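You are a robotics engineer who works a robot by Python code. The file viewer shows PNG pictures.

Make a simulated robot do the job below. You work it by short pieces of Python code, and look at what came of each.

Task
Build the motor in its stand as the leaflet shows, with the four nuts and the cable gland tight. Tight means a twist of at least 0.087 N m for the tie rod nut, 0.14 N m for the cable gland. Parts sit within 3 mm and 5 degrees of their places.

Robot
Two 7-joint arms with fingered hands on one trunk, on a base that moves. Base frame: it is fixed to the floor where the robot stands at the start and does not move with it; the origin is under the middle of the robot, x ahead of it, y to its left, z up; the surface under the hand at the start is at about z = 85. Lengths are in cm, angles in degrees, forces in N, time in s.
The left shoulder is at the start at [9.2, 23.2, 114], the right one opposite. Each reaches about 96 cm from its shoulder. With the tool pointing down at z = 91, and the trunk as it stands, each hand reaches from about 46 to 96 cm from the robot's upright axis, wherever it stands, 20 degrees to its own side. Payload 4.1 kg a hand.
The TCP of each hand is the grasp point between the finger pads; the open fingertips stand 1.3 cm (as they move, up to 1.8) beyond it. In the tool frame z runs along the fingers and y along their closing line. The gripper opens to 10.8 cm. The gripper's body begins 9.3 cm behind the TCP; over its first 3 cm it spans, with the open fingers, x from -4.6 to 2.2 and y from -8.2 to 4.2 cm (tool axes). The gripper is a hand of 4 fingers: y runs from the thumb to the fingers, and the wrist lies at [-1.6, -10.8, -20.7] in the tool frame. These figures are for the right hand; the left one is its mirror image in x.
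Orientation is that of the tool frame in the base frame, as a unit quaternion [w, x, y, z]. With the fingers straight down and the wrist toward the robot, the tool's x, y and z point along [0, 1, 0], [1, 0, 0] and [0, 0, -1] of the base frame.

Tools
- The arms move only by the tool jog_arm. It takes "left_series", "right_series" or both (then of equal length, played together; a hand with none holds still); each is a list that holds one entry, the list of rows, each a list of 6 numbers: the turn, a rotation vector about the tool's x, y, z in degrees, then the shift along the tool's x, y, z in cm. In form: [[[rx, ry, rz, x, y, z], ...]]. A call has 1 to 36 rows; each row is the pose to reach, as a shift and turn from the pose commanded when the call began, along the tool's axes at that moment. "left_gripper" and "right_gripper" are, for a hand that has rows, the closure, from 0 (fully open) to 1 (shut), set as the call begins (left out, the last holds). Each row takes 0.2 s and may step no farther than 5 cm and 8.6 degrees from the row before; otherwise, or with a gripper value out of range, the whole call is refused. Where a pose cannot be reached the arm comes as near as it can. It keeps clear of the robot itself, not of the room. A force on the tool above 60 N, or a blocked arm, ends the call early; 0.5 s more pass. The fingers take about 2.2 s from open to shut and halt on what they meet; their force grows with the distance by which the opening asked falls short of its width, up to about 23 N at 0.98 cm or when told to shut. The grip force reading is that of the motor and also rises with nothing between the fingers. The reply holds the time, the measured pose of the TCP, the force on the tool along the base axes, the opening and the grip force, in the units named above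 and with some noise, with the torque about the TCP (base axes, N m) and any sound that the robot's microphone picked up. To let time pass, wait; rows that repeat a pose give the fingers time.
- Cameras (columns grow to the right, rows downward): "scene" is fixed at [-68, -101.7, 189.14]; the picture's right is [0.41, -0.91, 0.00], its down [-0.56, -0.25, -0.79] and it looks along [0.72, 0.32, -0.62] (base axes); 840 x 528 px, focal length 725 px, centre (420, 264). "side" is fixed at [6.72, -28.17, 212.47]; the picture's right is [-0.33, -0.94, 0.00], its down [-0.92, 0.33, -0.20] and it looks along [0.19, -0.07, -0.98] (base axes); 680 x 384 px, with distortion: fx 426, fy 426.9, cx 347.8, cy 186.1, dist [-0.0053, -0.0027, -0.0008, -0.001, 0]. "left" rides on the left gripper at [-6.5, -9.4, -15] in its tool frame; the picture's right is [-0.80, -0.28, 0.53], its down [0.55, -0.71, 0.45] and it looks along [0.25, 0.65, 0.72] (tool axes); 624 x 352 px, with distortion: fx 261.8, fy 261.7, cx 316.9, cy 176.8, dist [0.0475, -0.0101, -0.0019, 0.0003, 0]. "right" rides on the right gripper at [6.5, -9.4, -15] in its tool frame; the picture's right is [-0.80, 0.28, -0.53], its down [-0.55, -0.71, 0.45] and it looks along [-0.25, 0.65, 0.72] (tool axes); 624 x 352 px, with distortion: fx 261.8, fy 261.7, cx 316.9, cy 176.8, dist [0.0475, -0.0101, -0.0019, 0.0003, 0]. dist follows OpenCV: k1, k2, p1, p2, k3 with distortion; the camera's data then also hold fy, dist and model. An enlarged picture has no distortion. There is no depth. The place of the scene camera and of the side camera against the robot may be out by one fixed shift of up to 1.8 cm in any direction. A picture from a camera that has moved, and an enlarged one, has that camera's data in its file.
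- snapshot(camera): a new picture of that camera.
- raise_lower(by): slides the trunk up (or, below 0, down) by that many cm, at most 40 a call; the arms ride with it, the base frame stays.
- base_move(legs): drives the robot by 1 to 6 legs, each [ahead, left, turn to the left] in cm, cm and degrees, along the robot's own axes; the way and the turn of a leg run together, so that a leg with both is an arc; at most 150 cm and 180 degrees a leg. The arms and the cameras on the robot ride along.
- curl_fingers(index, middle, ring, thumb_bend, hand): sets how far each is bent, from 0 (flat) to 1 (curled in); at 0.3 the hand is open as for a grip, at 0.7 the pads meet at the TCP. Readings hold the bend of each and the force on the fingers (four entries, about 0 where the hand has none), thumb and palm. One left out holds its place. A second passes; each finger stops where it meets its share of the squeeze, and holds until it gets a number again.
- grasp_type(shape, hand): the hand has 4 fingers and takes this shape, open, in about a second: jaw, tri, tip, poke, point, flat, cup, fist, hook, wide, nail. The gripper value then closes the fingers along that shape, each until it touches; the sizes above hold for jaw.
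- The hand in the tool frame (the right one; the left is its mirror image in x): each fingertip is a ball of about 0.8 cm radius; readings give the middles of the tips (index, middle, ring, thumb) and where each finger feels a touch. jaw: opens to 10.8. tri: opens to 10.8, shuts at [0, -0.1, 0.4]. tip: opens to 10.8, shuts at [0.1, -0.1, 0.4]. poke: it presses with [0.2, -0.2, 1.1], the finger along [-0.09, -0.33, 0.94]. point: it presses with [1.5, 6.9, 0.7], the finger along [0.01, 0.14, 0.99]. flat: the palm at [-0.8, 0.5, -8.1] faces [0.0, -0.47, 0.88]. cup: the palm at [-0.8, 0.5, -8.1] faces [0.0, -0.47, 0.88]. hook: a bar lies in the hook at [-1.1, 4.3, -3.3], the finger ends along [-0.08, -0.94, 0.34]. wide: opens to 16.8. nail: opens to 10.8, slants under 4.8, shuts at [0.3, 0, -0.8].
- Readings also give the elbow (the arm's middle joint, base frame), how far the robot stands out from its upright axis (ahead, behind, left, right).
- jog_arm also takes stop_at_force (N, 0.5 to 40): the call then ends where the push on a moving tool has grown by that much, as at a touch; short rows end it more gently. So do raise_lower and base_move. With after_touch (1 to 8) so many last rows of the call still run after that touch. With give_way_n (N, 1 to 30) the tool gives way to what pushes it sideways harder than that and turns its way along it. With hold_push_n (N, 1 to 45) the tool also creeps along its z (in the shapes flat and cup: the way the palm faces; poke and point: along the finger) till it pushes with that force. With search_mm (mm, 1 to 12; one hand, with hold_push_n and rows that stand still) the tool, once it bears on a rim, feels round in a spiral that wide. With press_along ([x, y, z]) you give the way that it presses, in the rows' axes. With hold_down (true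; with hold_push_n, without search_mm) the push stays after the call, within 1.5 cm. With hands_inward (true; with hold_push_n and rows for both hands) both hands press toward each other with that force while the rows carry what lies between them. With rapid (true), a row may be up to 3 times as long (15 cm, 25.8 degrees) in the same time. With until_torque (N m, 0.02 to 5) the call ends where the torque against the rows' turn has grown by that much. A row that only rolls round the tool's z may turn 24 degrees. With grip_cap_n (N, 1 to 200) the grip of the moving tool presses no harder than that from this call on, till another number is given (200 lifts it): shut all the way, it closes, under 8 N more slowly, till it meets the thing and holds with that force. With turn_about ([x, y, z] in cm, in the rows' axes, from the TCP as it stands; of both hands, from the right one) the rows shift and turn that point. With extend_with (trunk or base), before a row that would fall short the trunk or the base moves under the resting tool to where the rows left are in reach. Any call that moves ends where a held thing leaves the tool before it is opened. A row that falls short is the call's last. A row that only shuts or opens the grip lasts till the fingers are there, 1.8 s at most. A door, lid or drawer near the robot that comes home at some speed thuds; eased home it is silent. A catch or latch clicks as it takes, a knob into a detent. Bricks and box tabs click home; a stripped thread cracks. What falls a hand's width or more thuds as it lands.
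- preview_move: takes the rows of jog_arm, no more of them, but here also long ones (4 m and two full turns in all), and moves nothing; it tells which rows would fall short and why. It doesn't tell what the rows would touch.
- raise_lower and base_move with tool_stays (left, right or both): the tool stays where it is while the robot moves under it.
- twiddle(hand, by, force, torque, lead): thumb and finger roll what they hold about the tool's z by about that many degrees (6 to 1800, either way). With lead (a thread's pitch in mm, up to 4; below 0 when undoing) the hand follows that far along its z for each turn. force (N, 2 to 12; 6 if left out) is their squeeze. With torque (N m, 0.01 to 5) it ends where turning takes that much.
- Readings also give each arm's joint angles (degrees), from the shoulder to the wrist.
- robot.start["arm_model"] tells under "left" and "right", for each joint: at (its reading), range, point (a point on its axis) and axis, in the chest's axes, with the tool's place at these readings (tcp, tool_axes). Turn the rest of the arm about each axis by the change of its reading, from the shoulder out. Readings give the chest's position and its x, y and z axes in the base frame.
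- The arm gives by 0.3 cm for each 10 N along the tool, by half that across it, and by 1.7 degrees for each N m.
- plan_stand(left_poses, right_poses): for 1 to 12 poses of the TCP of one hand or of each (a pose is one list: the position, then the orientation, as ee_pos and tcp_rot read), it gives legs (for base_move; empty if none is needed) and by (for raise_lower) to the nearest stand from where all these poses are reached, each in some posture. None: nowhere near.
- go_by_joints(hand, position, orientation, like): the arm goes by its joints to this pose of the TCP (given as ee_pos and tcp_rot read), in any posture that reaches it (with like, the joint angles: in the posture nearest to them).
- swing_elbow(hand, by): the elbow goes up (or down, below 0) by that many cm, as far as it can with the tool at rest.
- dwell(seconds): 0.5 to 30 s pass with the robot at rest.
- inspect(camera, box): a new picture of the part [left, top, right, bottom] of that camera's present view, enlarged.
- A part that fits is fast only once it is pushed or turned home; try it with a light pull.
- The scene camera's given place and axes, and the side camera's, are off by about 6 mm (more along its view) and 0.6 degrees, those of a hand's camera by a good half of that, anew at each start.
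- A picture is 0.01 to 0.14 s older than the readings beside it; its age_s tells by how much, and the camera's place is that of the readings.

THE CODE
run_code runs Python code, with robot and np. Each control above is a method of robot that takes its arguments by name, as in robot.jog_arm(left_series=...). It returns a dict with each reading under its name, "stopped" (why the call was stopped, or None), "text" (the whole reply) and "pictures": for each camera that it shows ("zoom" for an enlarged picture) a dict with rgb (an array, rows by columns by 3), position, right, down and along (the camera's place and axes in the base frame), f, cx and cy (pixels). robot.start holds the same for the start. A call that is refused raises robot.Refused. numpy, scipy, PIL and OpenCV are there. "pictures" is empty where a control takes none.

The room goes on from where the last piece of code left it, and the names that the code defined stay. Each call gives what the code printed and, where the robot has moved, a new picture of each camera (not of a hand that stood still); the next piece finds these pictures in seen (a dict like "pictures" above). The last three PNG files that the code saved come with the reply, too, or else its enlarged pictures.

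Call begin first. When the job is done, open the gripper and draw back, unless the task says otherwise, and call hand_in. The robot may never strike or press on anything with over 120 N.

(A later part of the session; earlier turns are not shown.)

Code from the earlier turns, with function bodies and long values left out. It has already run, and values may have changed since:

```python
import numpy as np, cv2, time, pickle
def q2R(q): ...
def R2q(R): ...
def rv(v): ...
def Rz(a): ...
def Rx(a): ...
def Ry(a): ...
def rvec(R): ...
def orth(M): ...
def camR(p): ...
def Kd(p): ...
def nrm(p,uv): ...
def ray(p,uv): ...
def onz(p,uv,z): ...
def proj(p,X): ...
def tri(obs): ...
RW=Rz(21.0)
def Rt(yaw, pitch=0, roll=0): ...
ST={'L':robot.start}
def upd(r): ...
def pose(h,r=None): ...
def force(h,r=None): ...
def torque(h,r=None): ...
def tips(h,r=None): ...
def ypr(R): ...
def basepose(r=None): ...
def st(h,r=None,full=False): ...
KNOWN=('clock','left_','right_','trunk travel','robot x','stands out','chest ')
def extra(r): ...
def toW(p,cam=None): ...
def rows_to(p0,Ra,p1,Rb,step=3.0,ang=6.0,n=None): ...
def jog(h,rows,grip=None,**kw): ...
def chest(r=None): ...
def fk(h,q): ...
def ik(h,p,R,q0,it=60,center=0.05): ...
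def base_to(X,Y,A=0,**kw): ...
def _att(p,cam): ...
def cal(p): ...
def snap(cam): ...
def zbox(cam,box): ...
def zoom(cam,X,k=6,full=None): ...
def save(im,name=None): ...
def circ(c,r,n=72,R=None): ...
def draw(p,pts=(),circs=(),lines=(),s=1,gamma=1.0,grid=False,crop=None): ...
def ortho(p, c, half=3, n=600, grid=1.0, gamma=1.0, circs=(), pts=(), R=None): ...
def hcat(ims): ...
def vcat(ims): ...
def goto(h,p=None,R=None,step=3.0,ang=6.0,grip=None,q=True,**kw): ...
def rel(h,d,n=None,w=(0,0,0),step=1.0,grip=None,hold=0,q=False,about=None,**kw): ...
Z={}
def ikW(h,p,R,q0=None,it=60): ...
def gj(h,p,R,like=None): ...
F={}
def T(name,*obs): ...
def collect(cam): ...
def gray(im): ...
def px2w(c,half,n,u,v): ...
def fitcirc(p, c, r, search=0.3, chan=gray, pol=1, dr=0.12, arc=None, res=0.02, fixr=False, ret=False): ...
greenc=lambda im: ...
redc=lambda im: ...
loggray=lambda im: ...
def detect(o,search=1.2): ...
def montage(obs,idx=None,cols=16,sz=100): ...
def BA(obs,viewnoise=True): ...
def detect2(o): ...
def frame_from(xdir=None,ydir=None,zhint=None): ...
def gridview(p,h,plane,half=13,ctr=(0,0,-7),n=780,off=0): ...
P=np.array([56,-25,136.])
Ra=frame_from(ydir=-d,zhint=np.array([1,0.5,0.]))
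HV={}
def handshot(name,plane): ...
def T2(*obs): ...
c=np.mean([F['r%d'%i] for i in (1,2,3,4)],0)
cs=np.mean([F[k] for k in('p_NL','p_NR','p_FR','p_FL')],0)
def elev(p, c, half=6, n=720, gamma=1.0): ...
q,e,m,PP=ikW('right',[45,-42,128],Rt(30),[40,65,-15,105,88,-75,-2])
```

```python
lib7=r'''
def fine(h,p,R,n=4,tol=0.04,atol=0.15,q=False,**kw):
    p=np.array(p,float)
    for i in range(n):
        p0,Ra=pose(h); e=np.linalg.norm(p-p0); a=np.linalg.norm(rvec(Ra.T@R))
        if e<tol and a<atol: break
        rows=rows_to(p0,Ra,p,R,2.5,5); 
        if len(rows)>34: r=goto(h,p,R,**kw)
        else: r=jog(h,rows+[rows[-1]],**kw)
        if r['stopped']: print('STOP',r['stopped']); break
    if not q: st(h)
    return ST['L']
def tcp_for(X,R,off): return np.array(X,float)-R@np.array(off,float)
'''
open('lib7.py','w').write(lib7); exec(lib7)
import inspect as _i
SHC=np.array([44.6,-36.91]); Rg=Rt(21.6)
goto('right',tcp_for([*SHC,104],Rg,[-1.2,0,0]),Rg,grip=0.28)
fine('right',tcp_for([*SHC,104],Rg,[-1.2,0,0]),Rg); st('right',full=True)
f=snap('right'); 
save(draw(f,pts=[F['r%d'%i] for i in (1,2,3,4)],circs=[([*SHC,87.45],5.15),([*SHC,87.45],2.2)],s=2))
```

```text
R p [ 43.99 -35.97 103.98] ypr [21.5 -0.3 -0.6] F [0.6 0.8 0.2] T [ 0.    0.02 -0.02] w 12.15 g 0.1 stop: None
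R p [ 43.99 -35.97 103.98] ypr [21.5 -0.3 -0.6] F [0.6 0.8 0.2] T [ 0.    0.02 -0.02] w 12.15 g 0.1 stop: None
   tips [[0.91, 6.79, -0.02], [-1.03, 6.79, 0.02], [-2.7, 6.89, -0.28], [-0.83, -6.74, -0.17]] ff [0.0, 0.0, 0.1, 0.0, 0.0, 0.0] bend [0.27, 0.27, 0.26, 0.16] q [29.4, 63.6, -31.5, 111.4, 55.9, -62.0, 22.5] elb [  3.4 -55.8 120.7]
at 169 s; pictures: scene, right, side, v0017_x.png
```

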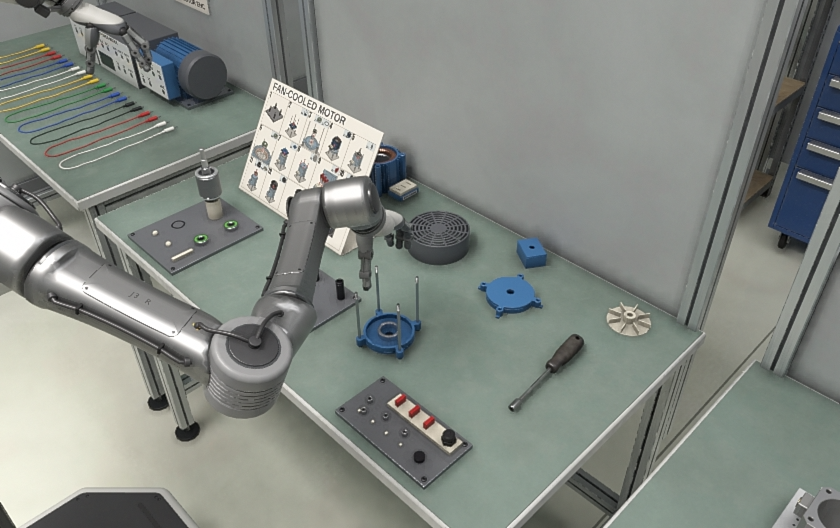

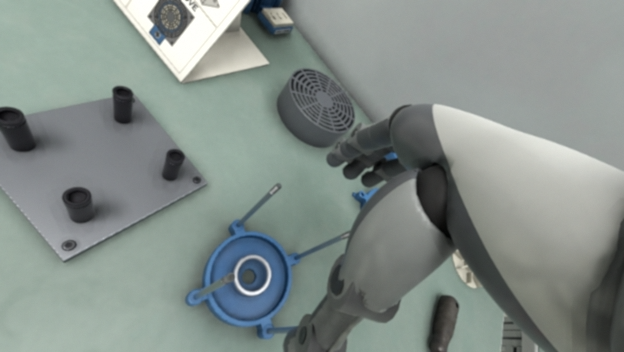

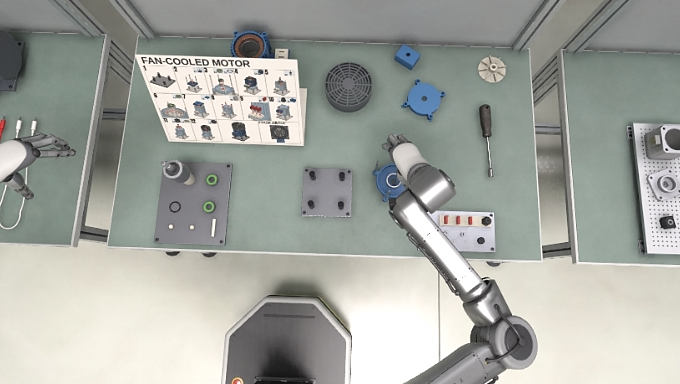

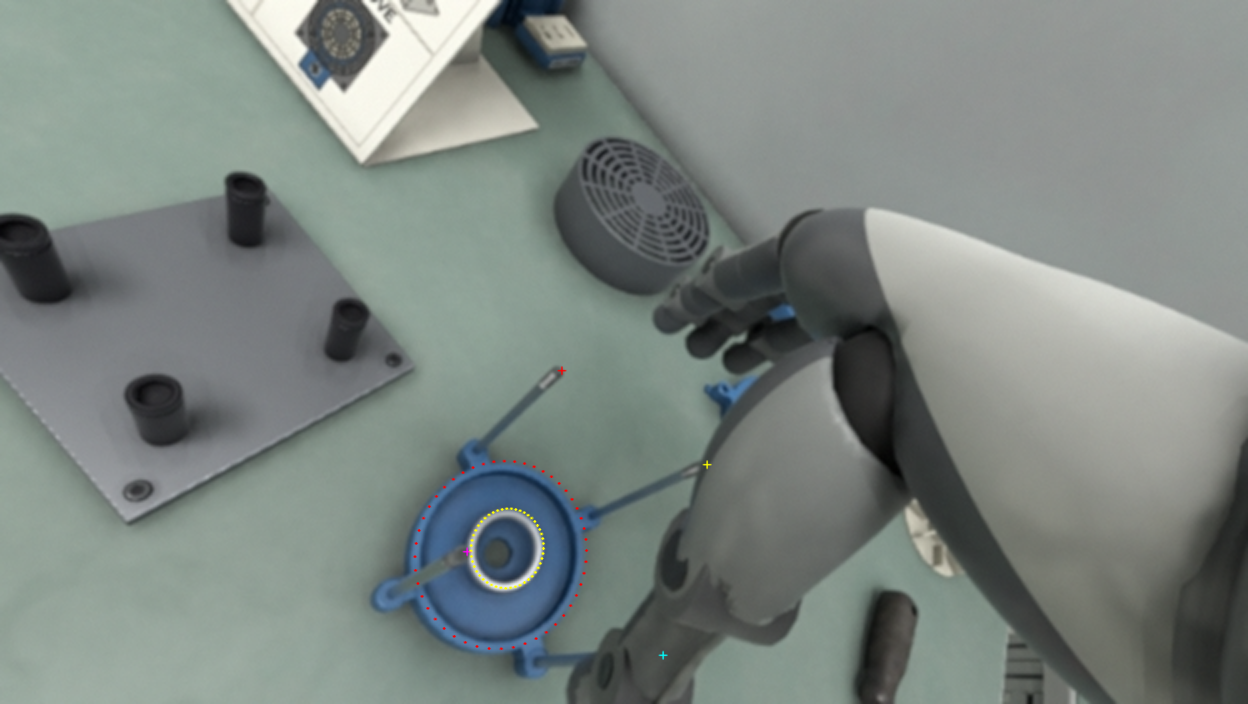

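```python
def show(tag,h='right'):
    p,R=pose(h); print(tag,np.round(p,2),np.round(ypr(R),2),ST['L'][h+'_joint angles'])
show('start')
for i in range(2): jog('right',[[0]*6]*2); show('zero')
for d in ([.1,0,0],[.1,0,0],[.1,0,0],[-.1,0,0],[-.1,0,0],[-.1,0,0],[0,.1,0],[0,.1,0],[0,.1,0],[0,-.1,0],[0,-.1,0],[0,-.1,0],[0,0,-.1],[0,0,-.1],[0,0,.1],[0,0,.1]):
    rel('right',d,n=1,hold=1,q=True); show(str(d))
for w in ([.3,0,0],[.3,0,0],[-.3,0,0],[-.3,0,0],[0,0,.3],[0,0,.3],[0,0,-.3],[0,0,-.3]):
    rel('right',[0,0,0],w=w,n=1,hold=1,q=True); show('w'+str(w))
```

```text
start [ 43.99 -35.97 103.98] [21.48 -0.33 -0.65] [29.4, 63.6, -31.5, 111.4, 55.9, -62.0, 22.5]
zero [ 43.99 -35.96 103.98] [21.48 -0.33 -0.65] [29.4, 63.6, -31.5, 111.4, 55.9, -62.1, 22.5]
zero [ 44.   -35.96 103.98] [21.48 -0.33 -0.65] [29.4, 63.6, -31.5, 111.4, 56.0, -62.1, 22.5]
[0.1, 0, 0] [ 44.07 -35.93 103.98] [21.48 -0.33 -0.65] [29.6, 63.5, -31.5, 111.2, 56.0, -62.1, 22.4]
[0.1, 0, 0] [ 44.28 -35.93 103.98] [21.48 -0.33 -0.65] [29.8, 63.4, -31.6, 111.0, 56.0, -62.2, 22.4]
[0.1, 0, 0] [ 44.43 -35.97 103.98] [21.48 -0.33 -0.65] [29.8, 63.3, -31.7, 110.8, 56.0, -62.1, 22.2]
[-0.1, 0, 0] [ 44.36 -35.82 103.87] [21.48 -0.33 -0.65] [29.7, 63.3, -31.7, 110.9, 55.9, -62.1, 22.3]
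[-0.1, 0, 0] [ 44.07 -35.83 103.97] [21.48 -0.33 -0.65] [29.5, 63.4, -31.6, 111.3, 55.8, -62.1, 22.5]
[-0.1, 0, 0] [ 43.97 -35.89 104.02] [21.48 -0.33 -0.65] [29.4, 63.6, -31.5, 111.5, 55.9, -62.1, 22.6]
[0, 0.1, 0] [ 44.12 -35.75 103.94] [21.48 -0.33 -0.65] [29.5, 63.5, -31.6, 111.4, 55.8, -62.2, 22.6]
[0, 0.1, 0] [ 44.05 -35.61 104.09] [21.48 -0.33 -0.65] [29.6, 63.4, -31.6, 111.5, 55.7, -62.3, 22.8]
[0, 0.1, 0] [ 44.12 -35.56 104.08] [21.48 -0.33 -0.65] [29.7, 63.3, -31.7, 111.5, 55.6, -62.4, 22.8]
[0, -0.1, 0] [ 44.04 -35.7  104.01] [21.48 -0.33 -0.65] [29.6, 63.4, -31.6, 111.6, 55.6, -62.3, 22.9]
[0, -0.1, 0] [ 44.09 -35.74 103.93] [21.48 -0.33 -0.65] [29.4, 63.4, -31.6, 111.5, 55.7, -62.2, 22.7]
[0, -0.1, 0] [ 44.01 -35.95 103.95] [21.48 -0.33 -0.65] [29.3, 63.6, -31.5, 111.5, 55.8, -62.1, 22.6]
[0, 0, -0.1] [ 43.95 -35.86 103.99] [21.48 -0.33 -0.65] [29.3, 63.5, -31.5, 111.5, 55.7, -62.1, 22.6]
[0, 0, -0.1] [ 44.02 -35.85 103.93] [21.48 -0.33 -0.65] [29.3, 63.5, -31.6, 111.4, 55.7, -62.0, 22.5]
[0, 0, 0.1] [ 44.06 -35.89 103.94] [21.48 -0.33 -0.65] [29.4, 63.5, -31.5, 111.3, 55.9, -62.0, 22.4]
[0, 0, 0.1] [ 44.04 -35.87 103.95] [21.48 -0.33 -0.65] [29.4, 63.5, -31.5, 111.4, 55.9, -62.0, 22.5]
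w[0.3, 0, 0] [ 44.1  -35.9  104.07] [21.49  0.16 -0.32] [29.1, 63.6, -31.2, 111.6, 55.9, -61.7, 22.5]
w[0.3, 0, 0] [ 44.13 -35.95 104.06] [21.49 -0.32  0.33] [29.5, 63.5, -31.3, 111.1, 56.7, -61.8, 22.3]
w[-0.3, 0, 0] [ 44.16 -35.88 103.96] [21.49 -0.08 -0.24] [29.3, 63.5, -31.4, 111.3, 55.9, -61.8, 22.5]
w[-0.3, 0, 0] [ 44.16 -35.86 103.96] [21.49 -0.   -0.32] [29.3, 63.5, -31.4, 111.3, 56.0, -61.8, 22.5]
w[0, 0, 0.3] [ 44.08 -35.76 103.93] [21.97 -0.08 -0.08] [29.4, 63.5, -31.4, 111.3, 56.4, -61.7, 21.9]
w[0, 0, 0.3] [ 44.12 -35.9  103.99] [21.97 -0.08 -0.08] [29.3, 63.7, -31.3, 111.3, 56.6, -61.6, 21.8]
w[0, 0, -0.3] [ 44.13 -35.91 103.99] [21.97 -0.08 -0.08] [29.3, 63.7, -31.3, 111.3, 56.6, -61.6, 21.8]
w[0, 0, -0.3] [ 44.12 -35.9  104.02] [21.49 -0.   -0.32] [29.3, 63.6, -31.3, 111.4, 56.1, -61.9, 22.5]
at 182 s; pictures: scene, side
```

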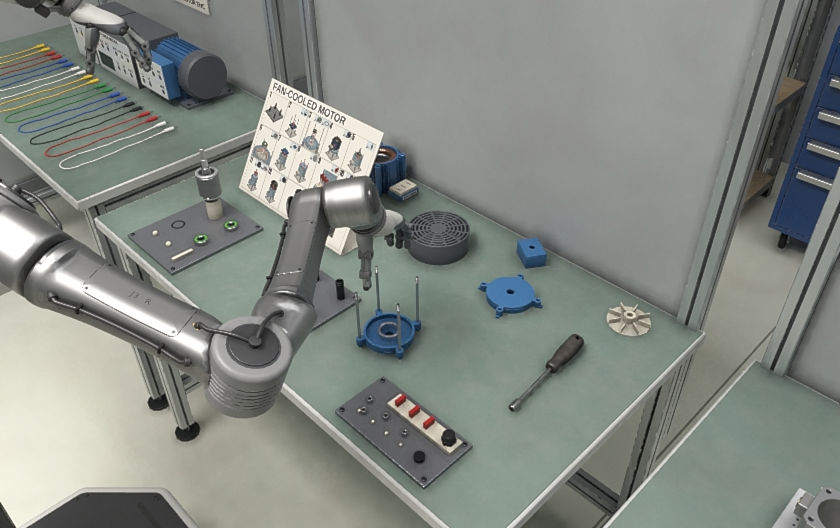

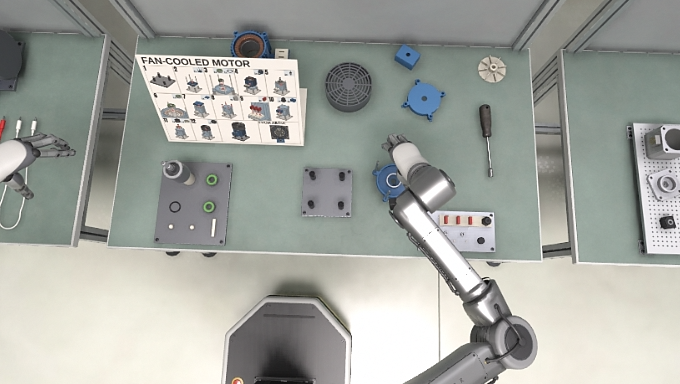

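```python
lib7=r'''
def fine(h,p,R,n=7,tol=0.06,atol=0.35,q=False,off=(0,0,0),gain=0.65,**kw):
    # brings the tool point 'off' to p
    p=np.array(p,float); off=np.array(off,float)
    for i in range(n+1):
        p0,Ra=pose(h); e=p-(p0+Ra@off); w=rvec(Ra.T@R); a=np.linalg.norm(w)
        if (np.linalg.norm(e)<tol and a<atol) or i==n: break
        gw=1 if a>1.0 else (gain if a>atol*0.8 else 0); ge=1 if np.linalg.norm(e)>0.35 else gain
        Rb=Ra@rv(w*gw); p1=p0+Ra@off+e*ge-Rb@off
        rows=rows_to(p0,Ra,p1,Rb,2.5,5)
        if len(rows)>34: r=goto(h,p1,Rb,**kw)
        else: r=jog(h,rows+[rows[-1]],**kw)
        if r['stopped']: print('STOP',r['stopped']); break
    if not q:
        p0,Ra=pose(h); print('fine',i,'err',np.round(p0+Ra@off-p,2),end=' '); st(h)
    return ST['L']
def tcp_for(X,R,off): return np.array(X,float)-R@np.array(off,float)
def mf(h,t=0.8):
    r=upd(robot.dwell(seconds=t)); return RW@np.array(r[h+'_mean force'])
def ff(h):
    r=ST['L']; print('  tips',r[h+'_fingertips'],'ff',r[h+'_finger forces'],'w',r[h+'_gripper_width'],'g',r[h+'_grip_force'])
'''
open('lib7.py','w').write(lib7); exec(lib7)
off=[-1.2,0,0]
fine('right',[*SHC,102],Rg,off=off)
rel('right',[0,0,-7],stop_at_force=3); 
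if not ST['L']['stopped']:
    fine('right',[*SHC,95],Rg,off=off)
    rel('right',[0,0,-5],stop_at_force=3); ff('right')
z1=zoom('scene',[*SHC,95],4); z2=zoom('side',[*SHC,95],4); save(hcat([draw(z1),draw(z2)]))
```

```text
fine 6 err [-0.   -0.05  0.02] R p [ 44.16 -35.85 102.02] ypr [21.5 -0.2 -0.2] F [-0.9 -0.2  0. ] T [ 0.04 -0.    0.02] w 12.15 g 0.1 stop: None
R p [ 44.19 -35.74  95.08] ypr [21.5 -0.2 -0.2] F [ 0.1 -0.7 -0.3] T [ 0.01 -0.04 -0.05] w 12.15 g 0.1 stop: None
    right joints allow a turn about the tool's z of: [100.0, -180.0]
fine 6 err [ 0.05  0.   -0.02] R p [ 44.21 -35.79  94.98] ypr [21.5 -0.2 -0.2] F [-0.4  0.3 -0.2] T [-0.01  0.01  0.02] w 12.15 g 0.0 stop: None
R p [ 44.04 -35.78  90.01] ypr [21.5 -0.2 -0.2] F [-0.1 -0.5  0.5] T [-0.04  0.04  0.02] w 12.15 g 0.1 stop: None
    right joints allow a turn about the tool's z of: [200.0, -180.0]
  tips [[0.91, 6.79, -0.02], [-1.03, 6.79, 0.02], [-2.7, 6.89, -0.28], [-0.7, -6.94, -0.18]] ff [0.0, 0.0, 0.1, 0.0, 0.1, 0.0] w 12.15 g 0.1
at 194 s; pictures: scene, right, side, v0018_x.png
```

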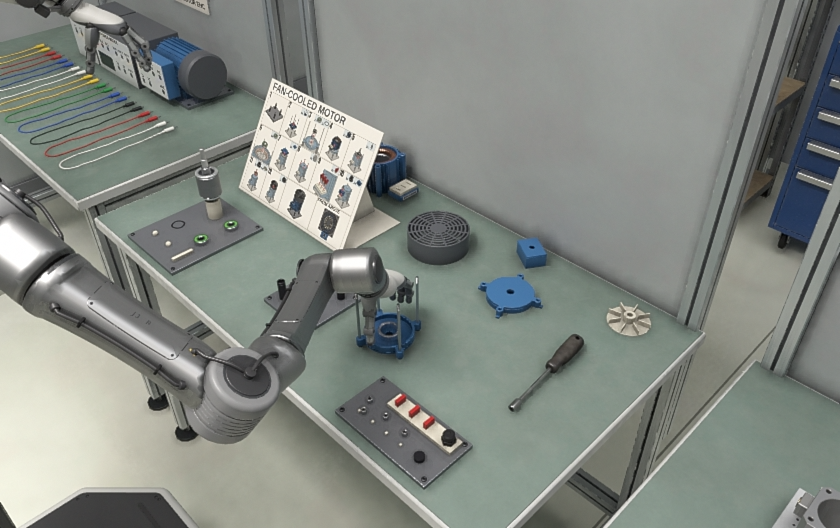

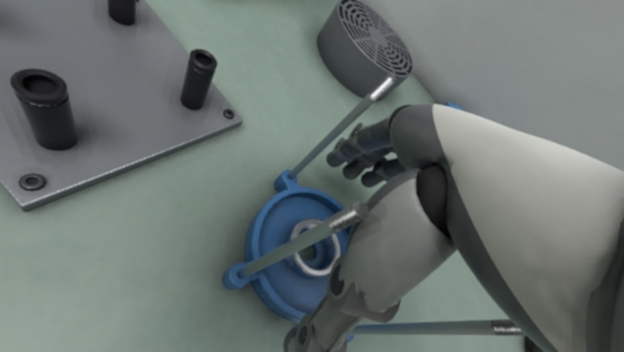

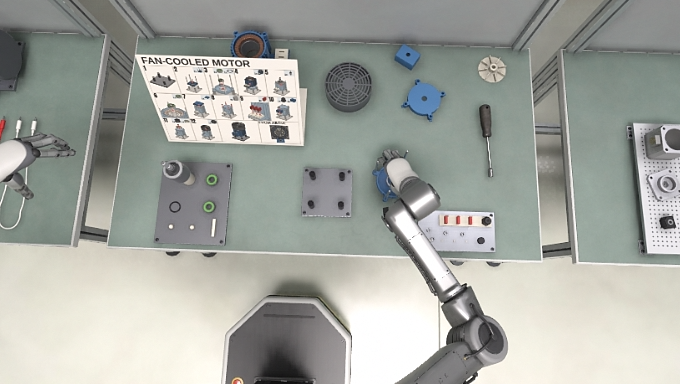

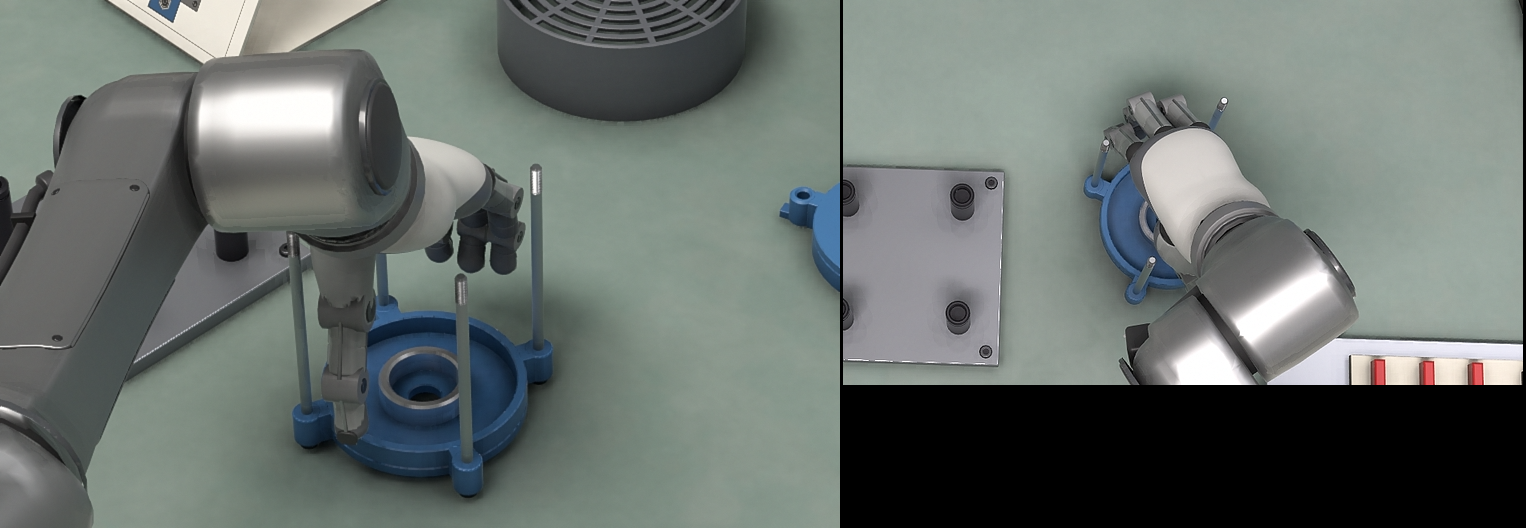

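```python
fine('right',[*SHC,90],Rg,off=off)
rel('right',[0,0,-3.1],step=0.5,stop_at_force=2.5); ff('right')
if not ST['L']['stopped']:
    fine('right',[*SHC,86.9],Rg,off=off,tol=0.09)
    print(mf('right'))
    r=jog('right',[[0]*6]*3,0.36); st('right'); ff('right'); print(extra(r))
z1=zoom('scene',[*SHC,92],5); save(hcat([draw(z1),draw(snap('right'),s=1.5)]))
```

```text
fine 6 err [-0.01 -0.03  0.04] R p [ 44.15 -35.83  90.04] ypr [21.5 -0.2 -0.2] F [-0.2 -0.4 -0.3] T [0.02 0.01 0.03] w 12.15 g 0.0 stop: None
R p [ 44.35 -35.72  86.89] ypr [21.6 -0.2 -0.2] F [ 0.4 -0.4  0. ] T [-0.02  0.    0.03] w 12.15 g 0.0 stop: None
    right joints allow a turn about the tool's z of: [190.0, -120.0]
  tips [[0.91, 6.79, -0.02], [-1.03, 6.79, 0.02], [-2.7, 6.89, -0.28], [-0.7, -6.94, -0.18]] ff [0.0, 0.1, 0.0, 0.0, 0.0, 0.0] w 12.15 g 0.0
fine 4 err [ 0.02 -0.    0.01] R p [ 44.18 -35.79  86.91] ypr [21.5 -0.2 -0.2] F [-0.5 -0.5 -0.1] T [-0.    0.01 -0.04] w 12.15 g 0.1 stop: None
[-0.131  0.314  0.13 ]
R p [ 44.17 -35.8   86.92] ypr [21.5 -0.2 -0.2] F [-0.   0.1  0.7] T [0.02 0.04 0.04] w 10.68 g 0.1 stop: None
  tips [[0.87, 5.91, 0.45], [-0.99, 6.1, 0.4], [-2.73, 6.26, 0.02], [-0.68, -6.09, 0.25]] ff [0.1, 0.1, 0.0, 0.0, 0.0, 0.0] w 10.68 g 0.1
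right joints allow a turn about the tool's z of: [190.0, -120.0]
at 203 s; pictures: scene, right, side, v0019_x.png
```

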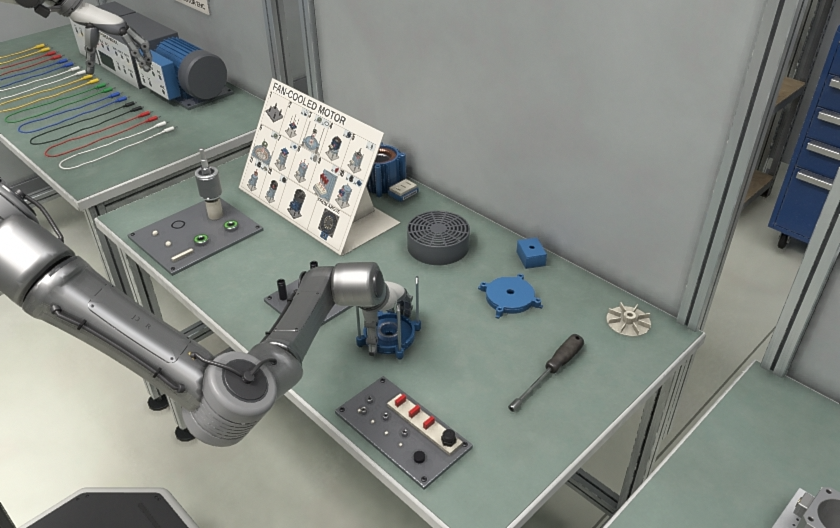

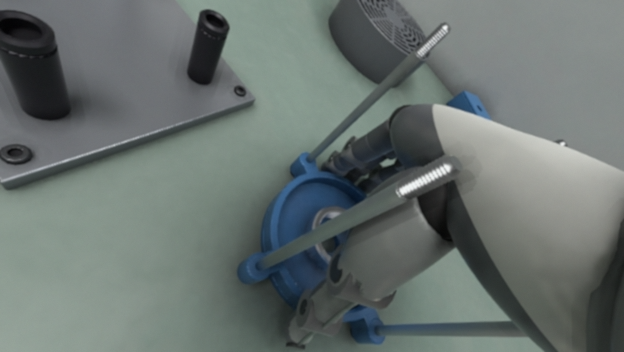

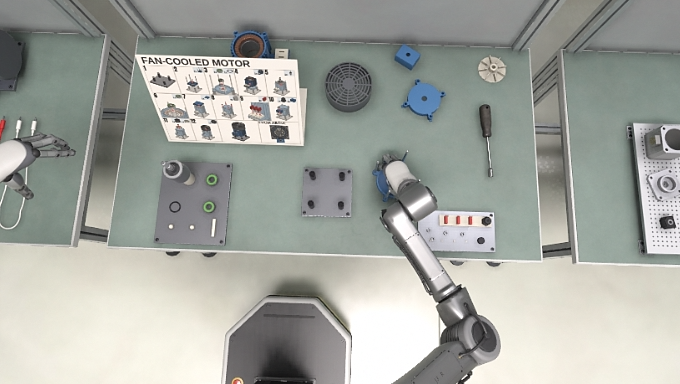

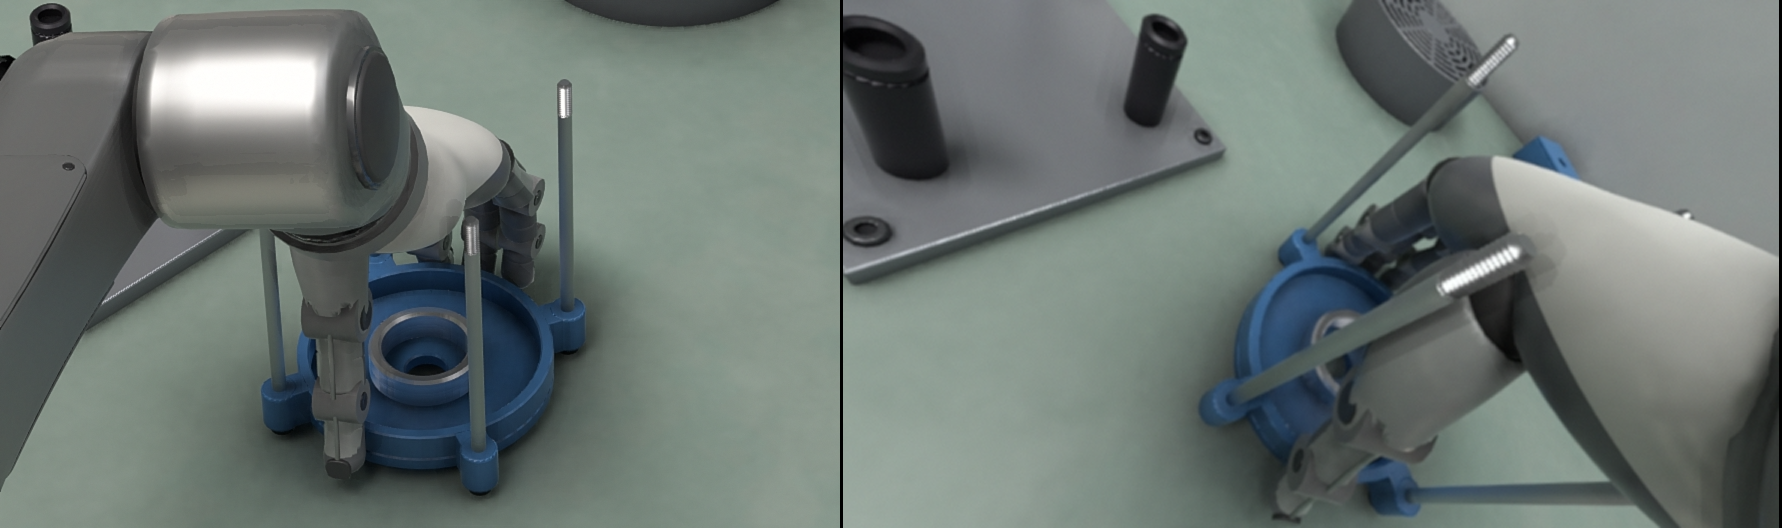

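```python
pre=snap('right'); pre_pose=pose('right')
r=jog('right',[[0]*6]*6,0.6,grip_cap_n=16); st('right'); ff('right'); print(extra(r)); print(mf('right'))
rel('right',[0,0,1.5],step=0.3,hold=2); ff('right'); print(mf('right'))
post=snap('right')
z1=zoom('scene',[*SHC,93],5); save(hcat([draw(z1),cv2.resize(cv2.addWeighted(pre['rgb'],.5,post['rgb'],.5,0),None,fx=1.5,fy=1.5)]))
```

```text
R p [ 44.05 -35.82  86.89] ypr [21.6 -0.1 -0.2] F [-2.4  1.2  1.8] T [ 0.05 -0.13  0.06] w 10.2 g 15.5 stop: None
  tips [[0.88, 5.57, 0.64], [-1.0, 5.79, 0.36], [-2.73, 5.75, 0.0], [-0.71, -5.62, 0.28]] ff [6.3, 4.6, 2.9, 0.0, 15.6, 0.1] w 10.2 g 15.5
right_touch: [[0.72, 4.81, -0.29], [-1.07, 5.33, 0.49], [-2.7, 5.17, 0.0], [-0.77, -4.98, -0.14]] | right joints allow a turn about the tool's z of: [190.0, -120.0]
[-2.428 -0.15   1.26 ]
R p [ 44.15 -35.72  88.44] ypr [21.5 -0.2 -0.1] F [ 1.  -0.5 -3.7] T [ 0.07  0.02 -0.03] w 10.26 g 15.8 stop: None
    right_touch: [[0.71, 4.67, -0.14], [-0.98, 5.19, 0.52], [-2.64, 5.14, -0.01], [-0.71, -5.02, -0.24]] | right joints allow a turn about the tool's z of: [190.0, -170.0]
  tips [[0.82, 5.49, 0.63], [-0.95, 5.81, 0.57], [-2.69, 5.59, 0.03], [-0.68, -5.68, 0.33]] ff [8.9, 4.2, 2.7, 0.0, 16.2, 0.1] w 10.26 g 15.8
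[-1.071 -0.336  0.88 ]
at 209 s; pictures: scene, right, side, v0020_x.png
```

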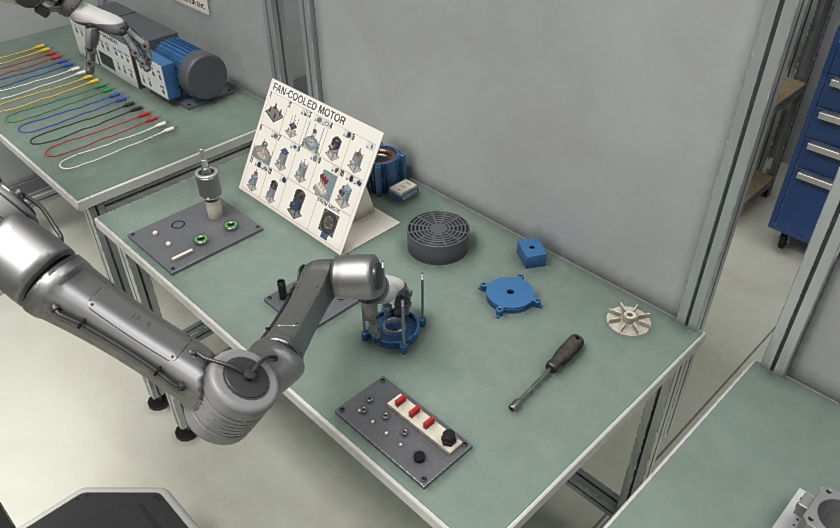

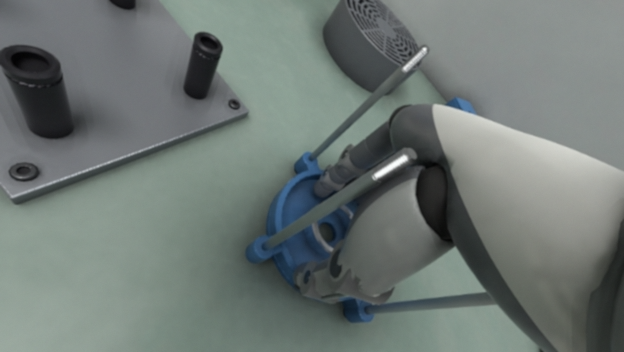

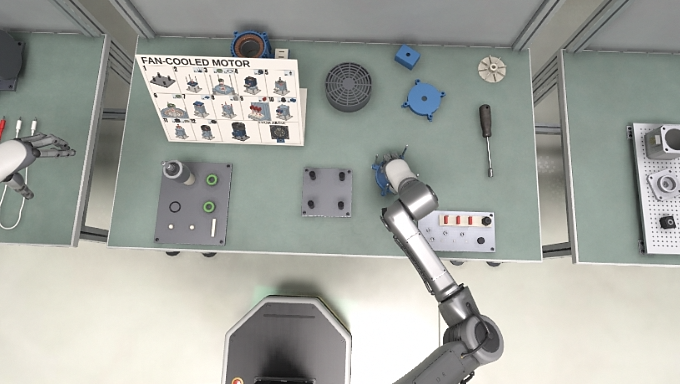

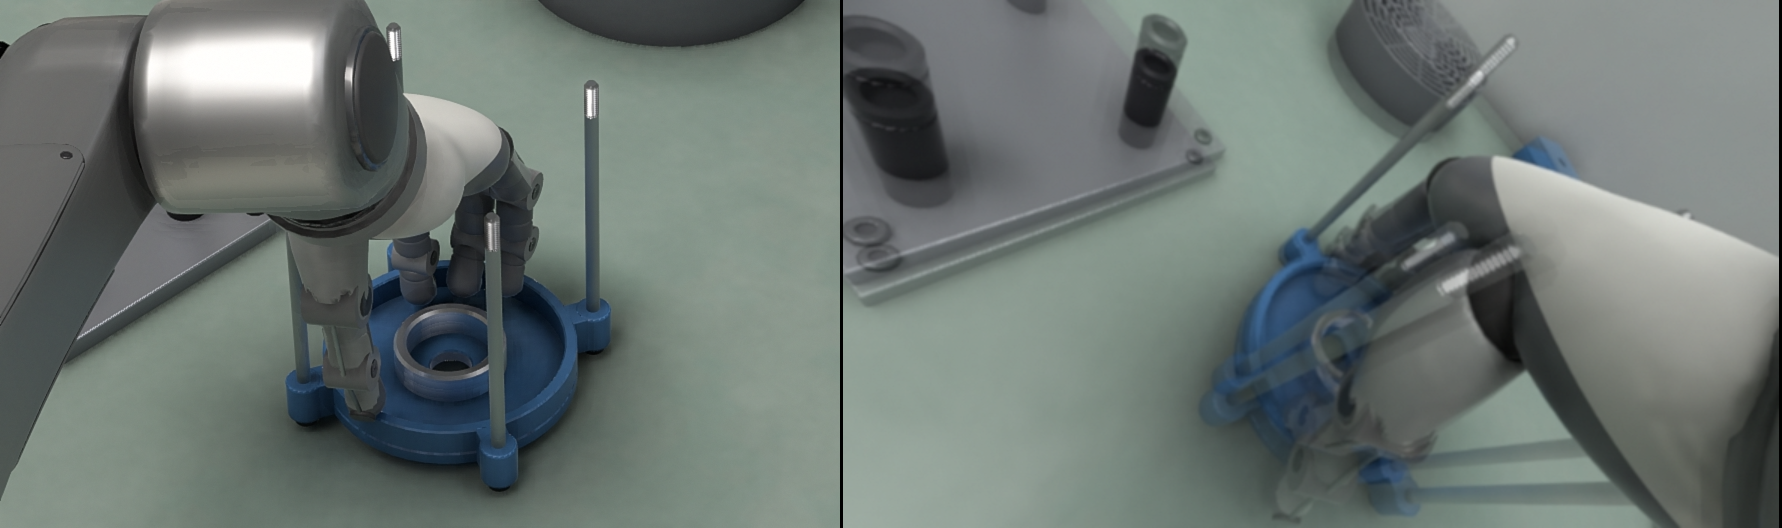

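```python
print(ST['L']['text'][ST['L']['text'].find('right_ee'):]); st('right',full=True)
z2=zoom('side',[*SHC,92],6)
save(hcat([ortho(z1,[*SHC,87.45],8,640),ortho(z2,[*SHC,87.45],8,640)]))
```

```text
right_ee_pos: [28.38, -49.17, 88.47]
right_tcp_rot: [0.0, 0.705, 0.71, -0.003]
right_wrist_force: [-1.7, -0.8, 1.3]
right_mean force: [-1.12, 0.07, 0.88]
right_torque: [-0.01, 0.07, -0.04]
right_gripper_width: 6.76
right_grip_force: 0.0
right_shape: wide
right_bend: [0.45, 0.41, 0.38, 0.51]
right_finger forces: [0.0, 0.0, 0.0, 0.0, 2.9, 0.0]
right_fingertips: [[0.71, 3.92, 0.68], [-1.01, 4.77, 0.44], [-2.68, 5.11, 0.09], [-0.26, -3.05, 0.4]]
right_touch: [-, -, -, [-0.57, -3.25, 1.16]]
right_joint angles: [22.7, 52.4, -37.4, 97.3, 45.1, -49.0, 16.8]
right_elbow: [-16.73, -49.39, 113.05]
trunk travel left (down, up): [-85.1, 8.9]
robot x, y, heading: [-18.82, 7.46, -21.4]
stands out: [72.5, 28.9, 68.3, 60.4]
chest position: [-18.52, 7.3, 134.32]
chest axes: [[0.9317, -0.3633, -0.0028], [0.3633, 0.9317, -0.0003], [0.0027, -0.0008, 1.0]]
R p [ 44.12 -35.73  88.47] ypr [21.4 -0.2 -0.2] F [-1.3 -1.4  1.3] T [-0.03  0.06 -0.04] w 6.76 g 0.0 stop: None
   tips [[0.71, 3.92, 0.68], [-1.01, 4.77, 0.44], [-2.68, 5.11, 0.09], [-0.26, -3.05, 0.4]] ff [0.0, 0.0, 0.0, 0.0, 2.9, 0.0] bend [0.45, 0.41, 0.38, 0.51] q [22.7, 52.4, -37.4, 97.3, 45.1, -49.0, 16.8] elb [  2.1 -52.1 113. ]
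at 209 s; pictures: v0021_x.png
```

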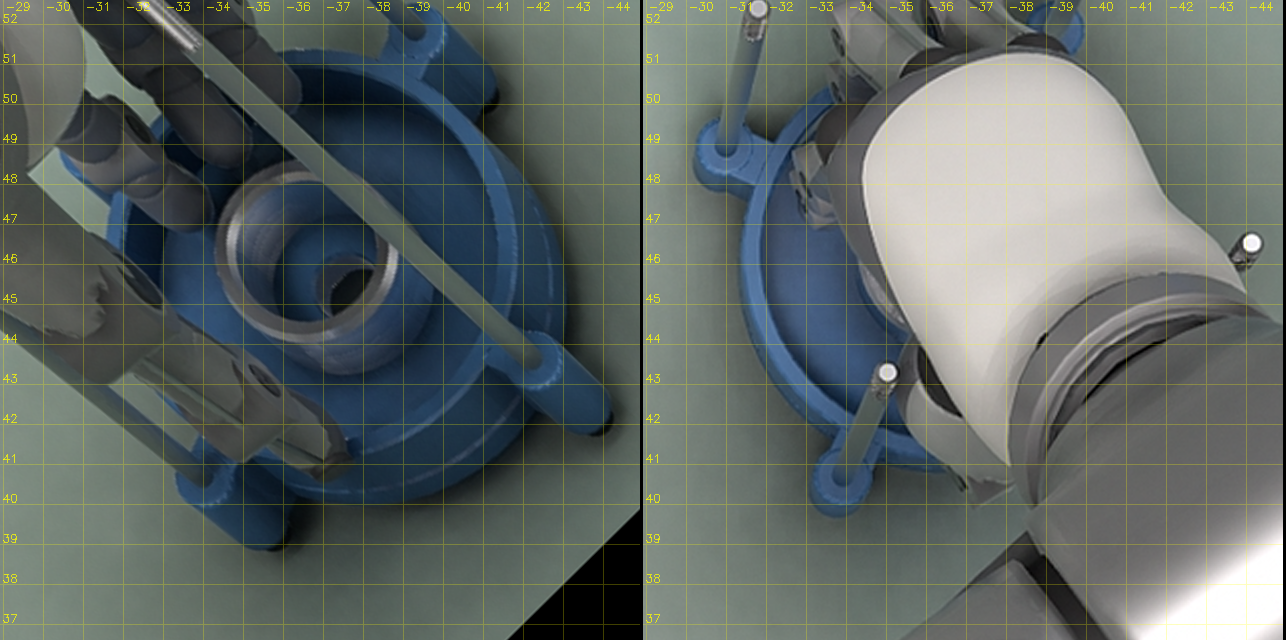

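```python
rel('right',[0,0,1.0],step=0.3); ff('right')
rel('right',[0,0,13],step=1.0,stop_at_force=3); ff('right')
r=upd(robot.grasp_type(shape='tri',hand='right'))
goto('right',[36,-44,108],Rt(25))
fr=snap('right'); c0=np.array([46.25,-36.35,87.42])
zr=zoom('right',c0,3,full=fr); zs=zoom('scene',c0+[0,0,4],4.5); zd=zoom('side',c0+[0,0,4],6)
save(hcat([draw(zs,grid=True),draw(zd,grid=True)])); save(hcat([ortho(zr,c0,7.5,600),ortho(zs,c0,7.5,600)]))
```

```text
R p [ 44.28 -35.62  88.45] ypr [21.6 -0.1 -0.2] F [0.  0.2 0.6] T [ 0.04 -0.01  0.01] w 6.8 g 0.1 stop: stopped in row 1 (right hand): the held thing left the tool; the commanded pose is now the measured one
    right_touch: [-, [-1.1, 3.73, 0.88], -, -] | right joints allow a turn about the tool's z of: [190.0, -170.0] | stopped in row 1 (right hand): the held thing left the tool; the commanded pose is now the measured one
  tips [[0.85, 4.13, 0.35], [-0.94, 4.26, 0.52], [-2.64, 4.17, 0.03], [-0.41, -4.18, 0.3]] ff [0.0, 0.6, 0.0, 0.1, 0.1, 0.0] w 6.8 g 0.1
R p [ 44.22 -35.58 101.38] ypr [21.5 -0.2 -0.3] F [-0.4 -0.7  0.3] T [0.03 0.01 0.01] w 6.72 g 0.1 stop: None
    right joints allow a turn about the tool's z of: [140.0, -190.0]
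  tips [[0.85, 4.13, 0.35], [-0.96, 4.04, 0.6], [-2.64, 4.17, 0.03], [-0.41, -4.18, 0.3]] ff [0.1, 0.0, 0.0, 0.1, 0.0, 0.0] w 6.72 g 0.1
at 218 s; pictures: scene, right, side, v0022_x.png, v0023_x.png
```

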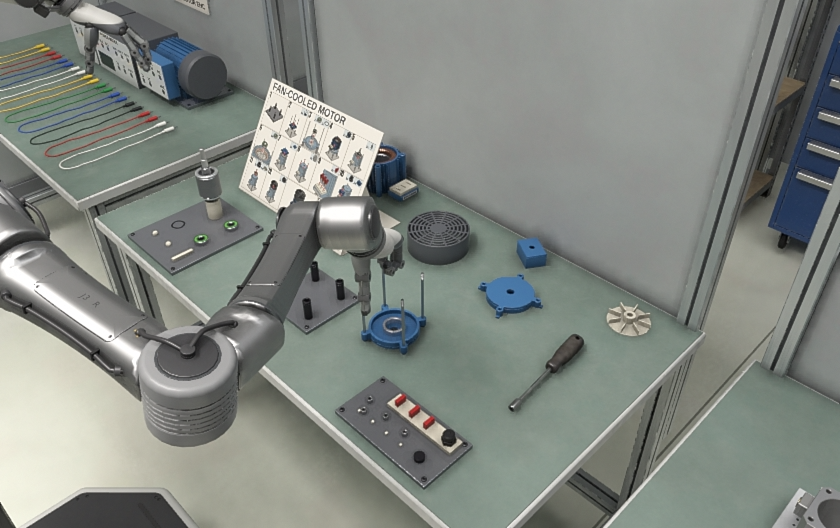

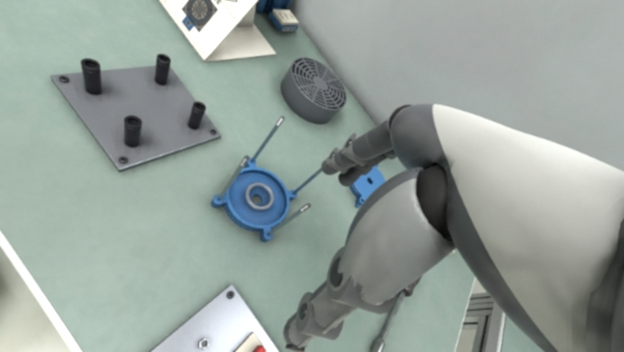

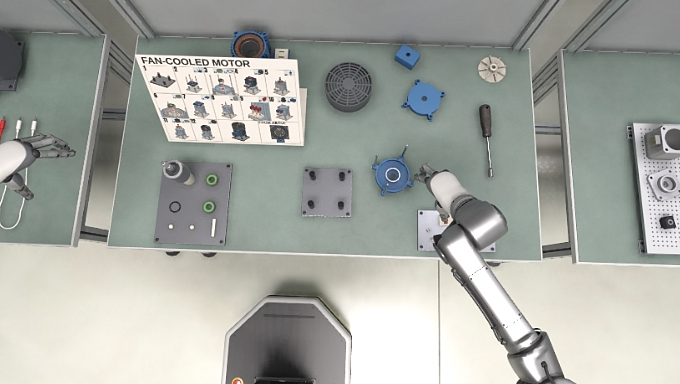

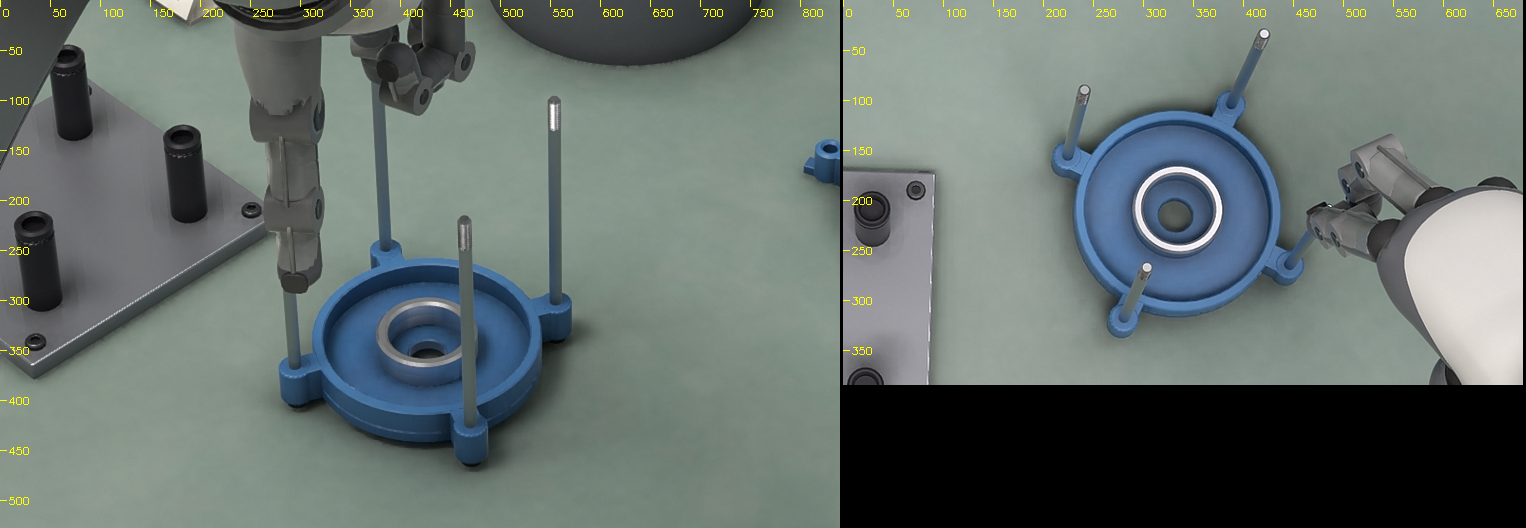

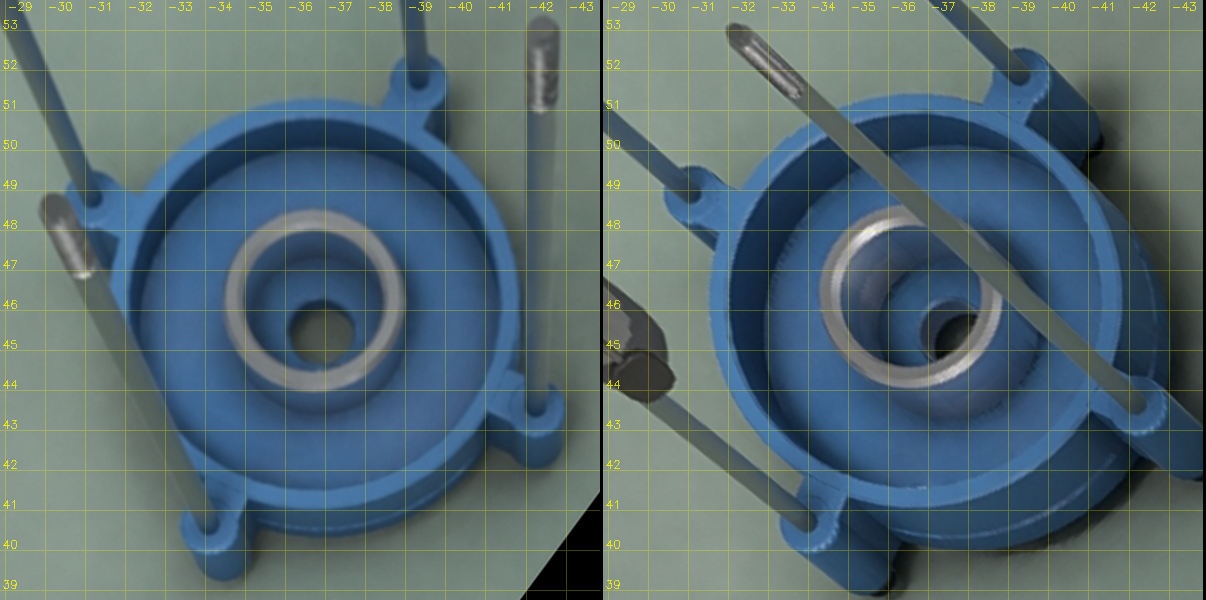

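```python
lib8=r'''
class Stop(Exception): pass
def jog(h,rows,grip=None,ok=False,**kw):
    a={h+'_series':[[list(map(float,x)) for x in rows]]}
    if grip is not None: a[h+'_gripper']=float(grip)
    r=upd(robot.jog_arm(**a,**kw))
    if r['stopped'] and not ok and not any(k in kw for k in('stop_at_force','until_torque','search_mm')):
        st(h); print(extra(r)); raise Stop(r['stopped'])
    return r
def must(r=None):
    r=r or ST['L']
    if r['stopped']: raise Stop(r['stopped'])
def extra(r):
    out=[l for l in r['text'].split('\n') if l.strip() and (not l.startswith(KNOWN) or 'touch' in l) and 'joints allow a turn' not in l]
    return ' | '.join(out)
'''
open('lib8.py','w').write(lib8); exec(lib8)
SHC=np.array([46.28,-36.62]); Rg=Rt(9.3); off=[-0.2,0,0]
goto('right',tcp_for([*SHC,104],Rg,off),Rg,grip=0.53); fine('right',[*SHC,102],Rg,off=off); ff('right')
must(rel('right',[0,0,-8],stop_at_force=2.5))
must(rel('right',[0,0,-4.6],step=0.5,stop_at_force=2.5))
fine('right',[*SHC,89.3],Rg,off=off); ff('right')
zr=zoom('right',[*SHC,88],2.5); zs=zoom('scene',[*SHC,93],5)
save(hcat([draw(zs),draw(zr,s=1.5,circs=[([*SHC,87.42],2.25)],pts=tips('right'))]))
```

```text
fine 7 err [-0.11  0.04 -0.09] R p [ 46.13 -36.38 101.91] ypr [ 9.2 -0.   0. ] F [ 0.2 -0.2 -0.1] T [0.02 0.02 0.  ] w 4.98 g 0.1 stop: None
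  tips [[0.94, 3.15, 0.39], [-0.99, 3.33, 0.38], [-2.74, -0.79, -6.06], [-0.27, -3.3, 0.3]] ff [0.1, 0.0, 0.0, 0.0, 0.0, 0.1] w 4.98 g 0.1
R p [ 46.33 -36.33  93.91] ypr [ 9.2 -0.   0. ] F [0.1 0.  0.1] T [0.   0.   0.03] w 4.98 g 0.1 stop: None
R p [ 46.17 -36.5   89.34] ypr [ 9.2 -0.   0. ] F [ 0.5 -0.   0.2] T [0.01 0.   0.04] w 4.98 g 0.1 stop: None
fine 7 err [-0.18  0.1  -0.12] R p [ 46.07 -36.32  89.18] ypr [ 9.2 -0.   0. ] F [-0.  -0.4  0.3] T [0.02 0.01 0.01] w 4.98 g 0.1 stop: None
  tips [[0.94, 3.15, 0.39], [-0.99, 3.33, 0.38], [-2.74, -0.79, -6.06], [-0.27, -3.3, 0.3]] ff [0.0, 0.0, 0.0, 0.1, 0.0, 0.0] w 4.98 g 0.1
at 234 s; pictures: scene, right, side, v0024_x.png
```

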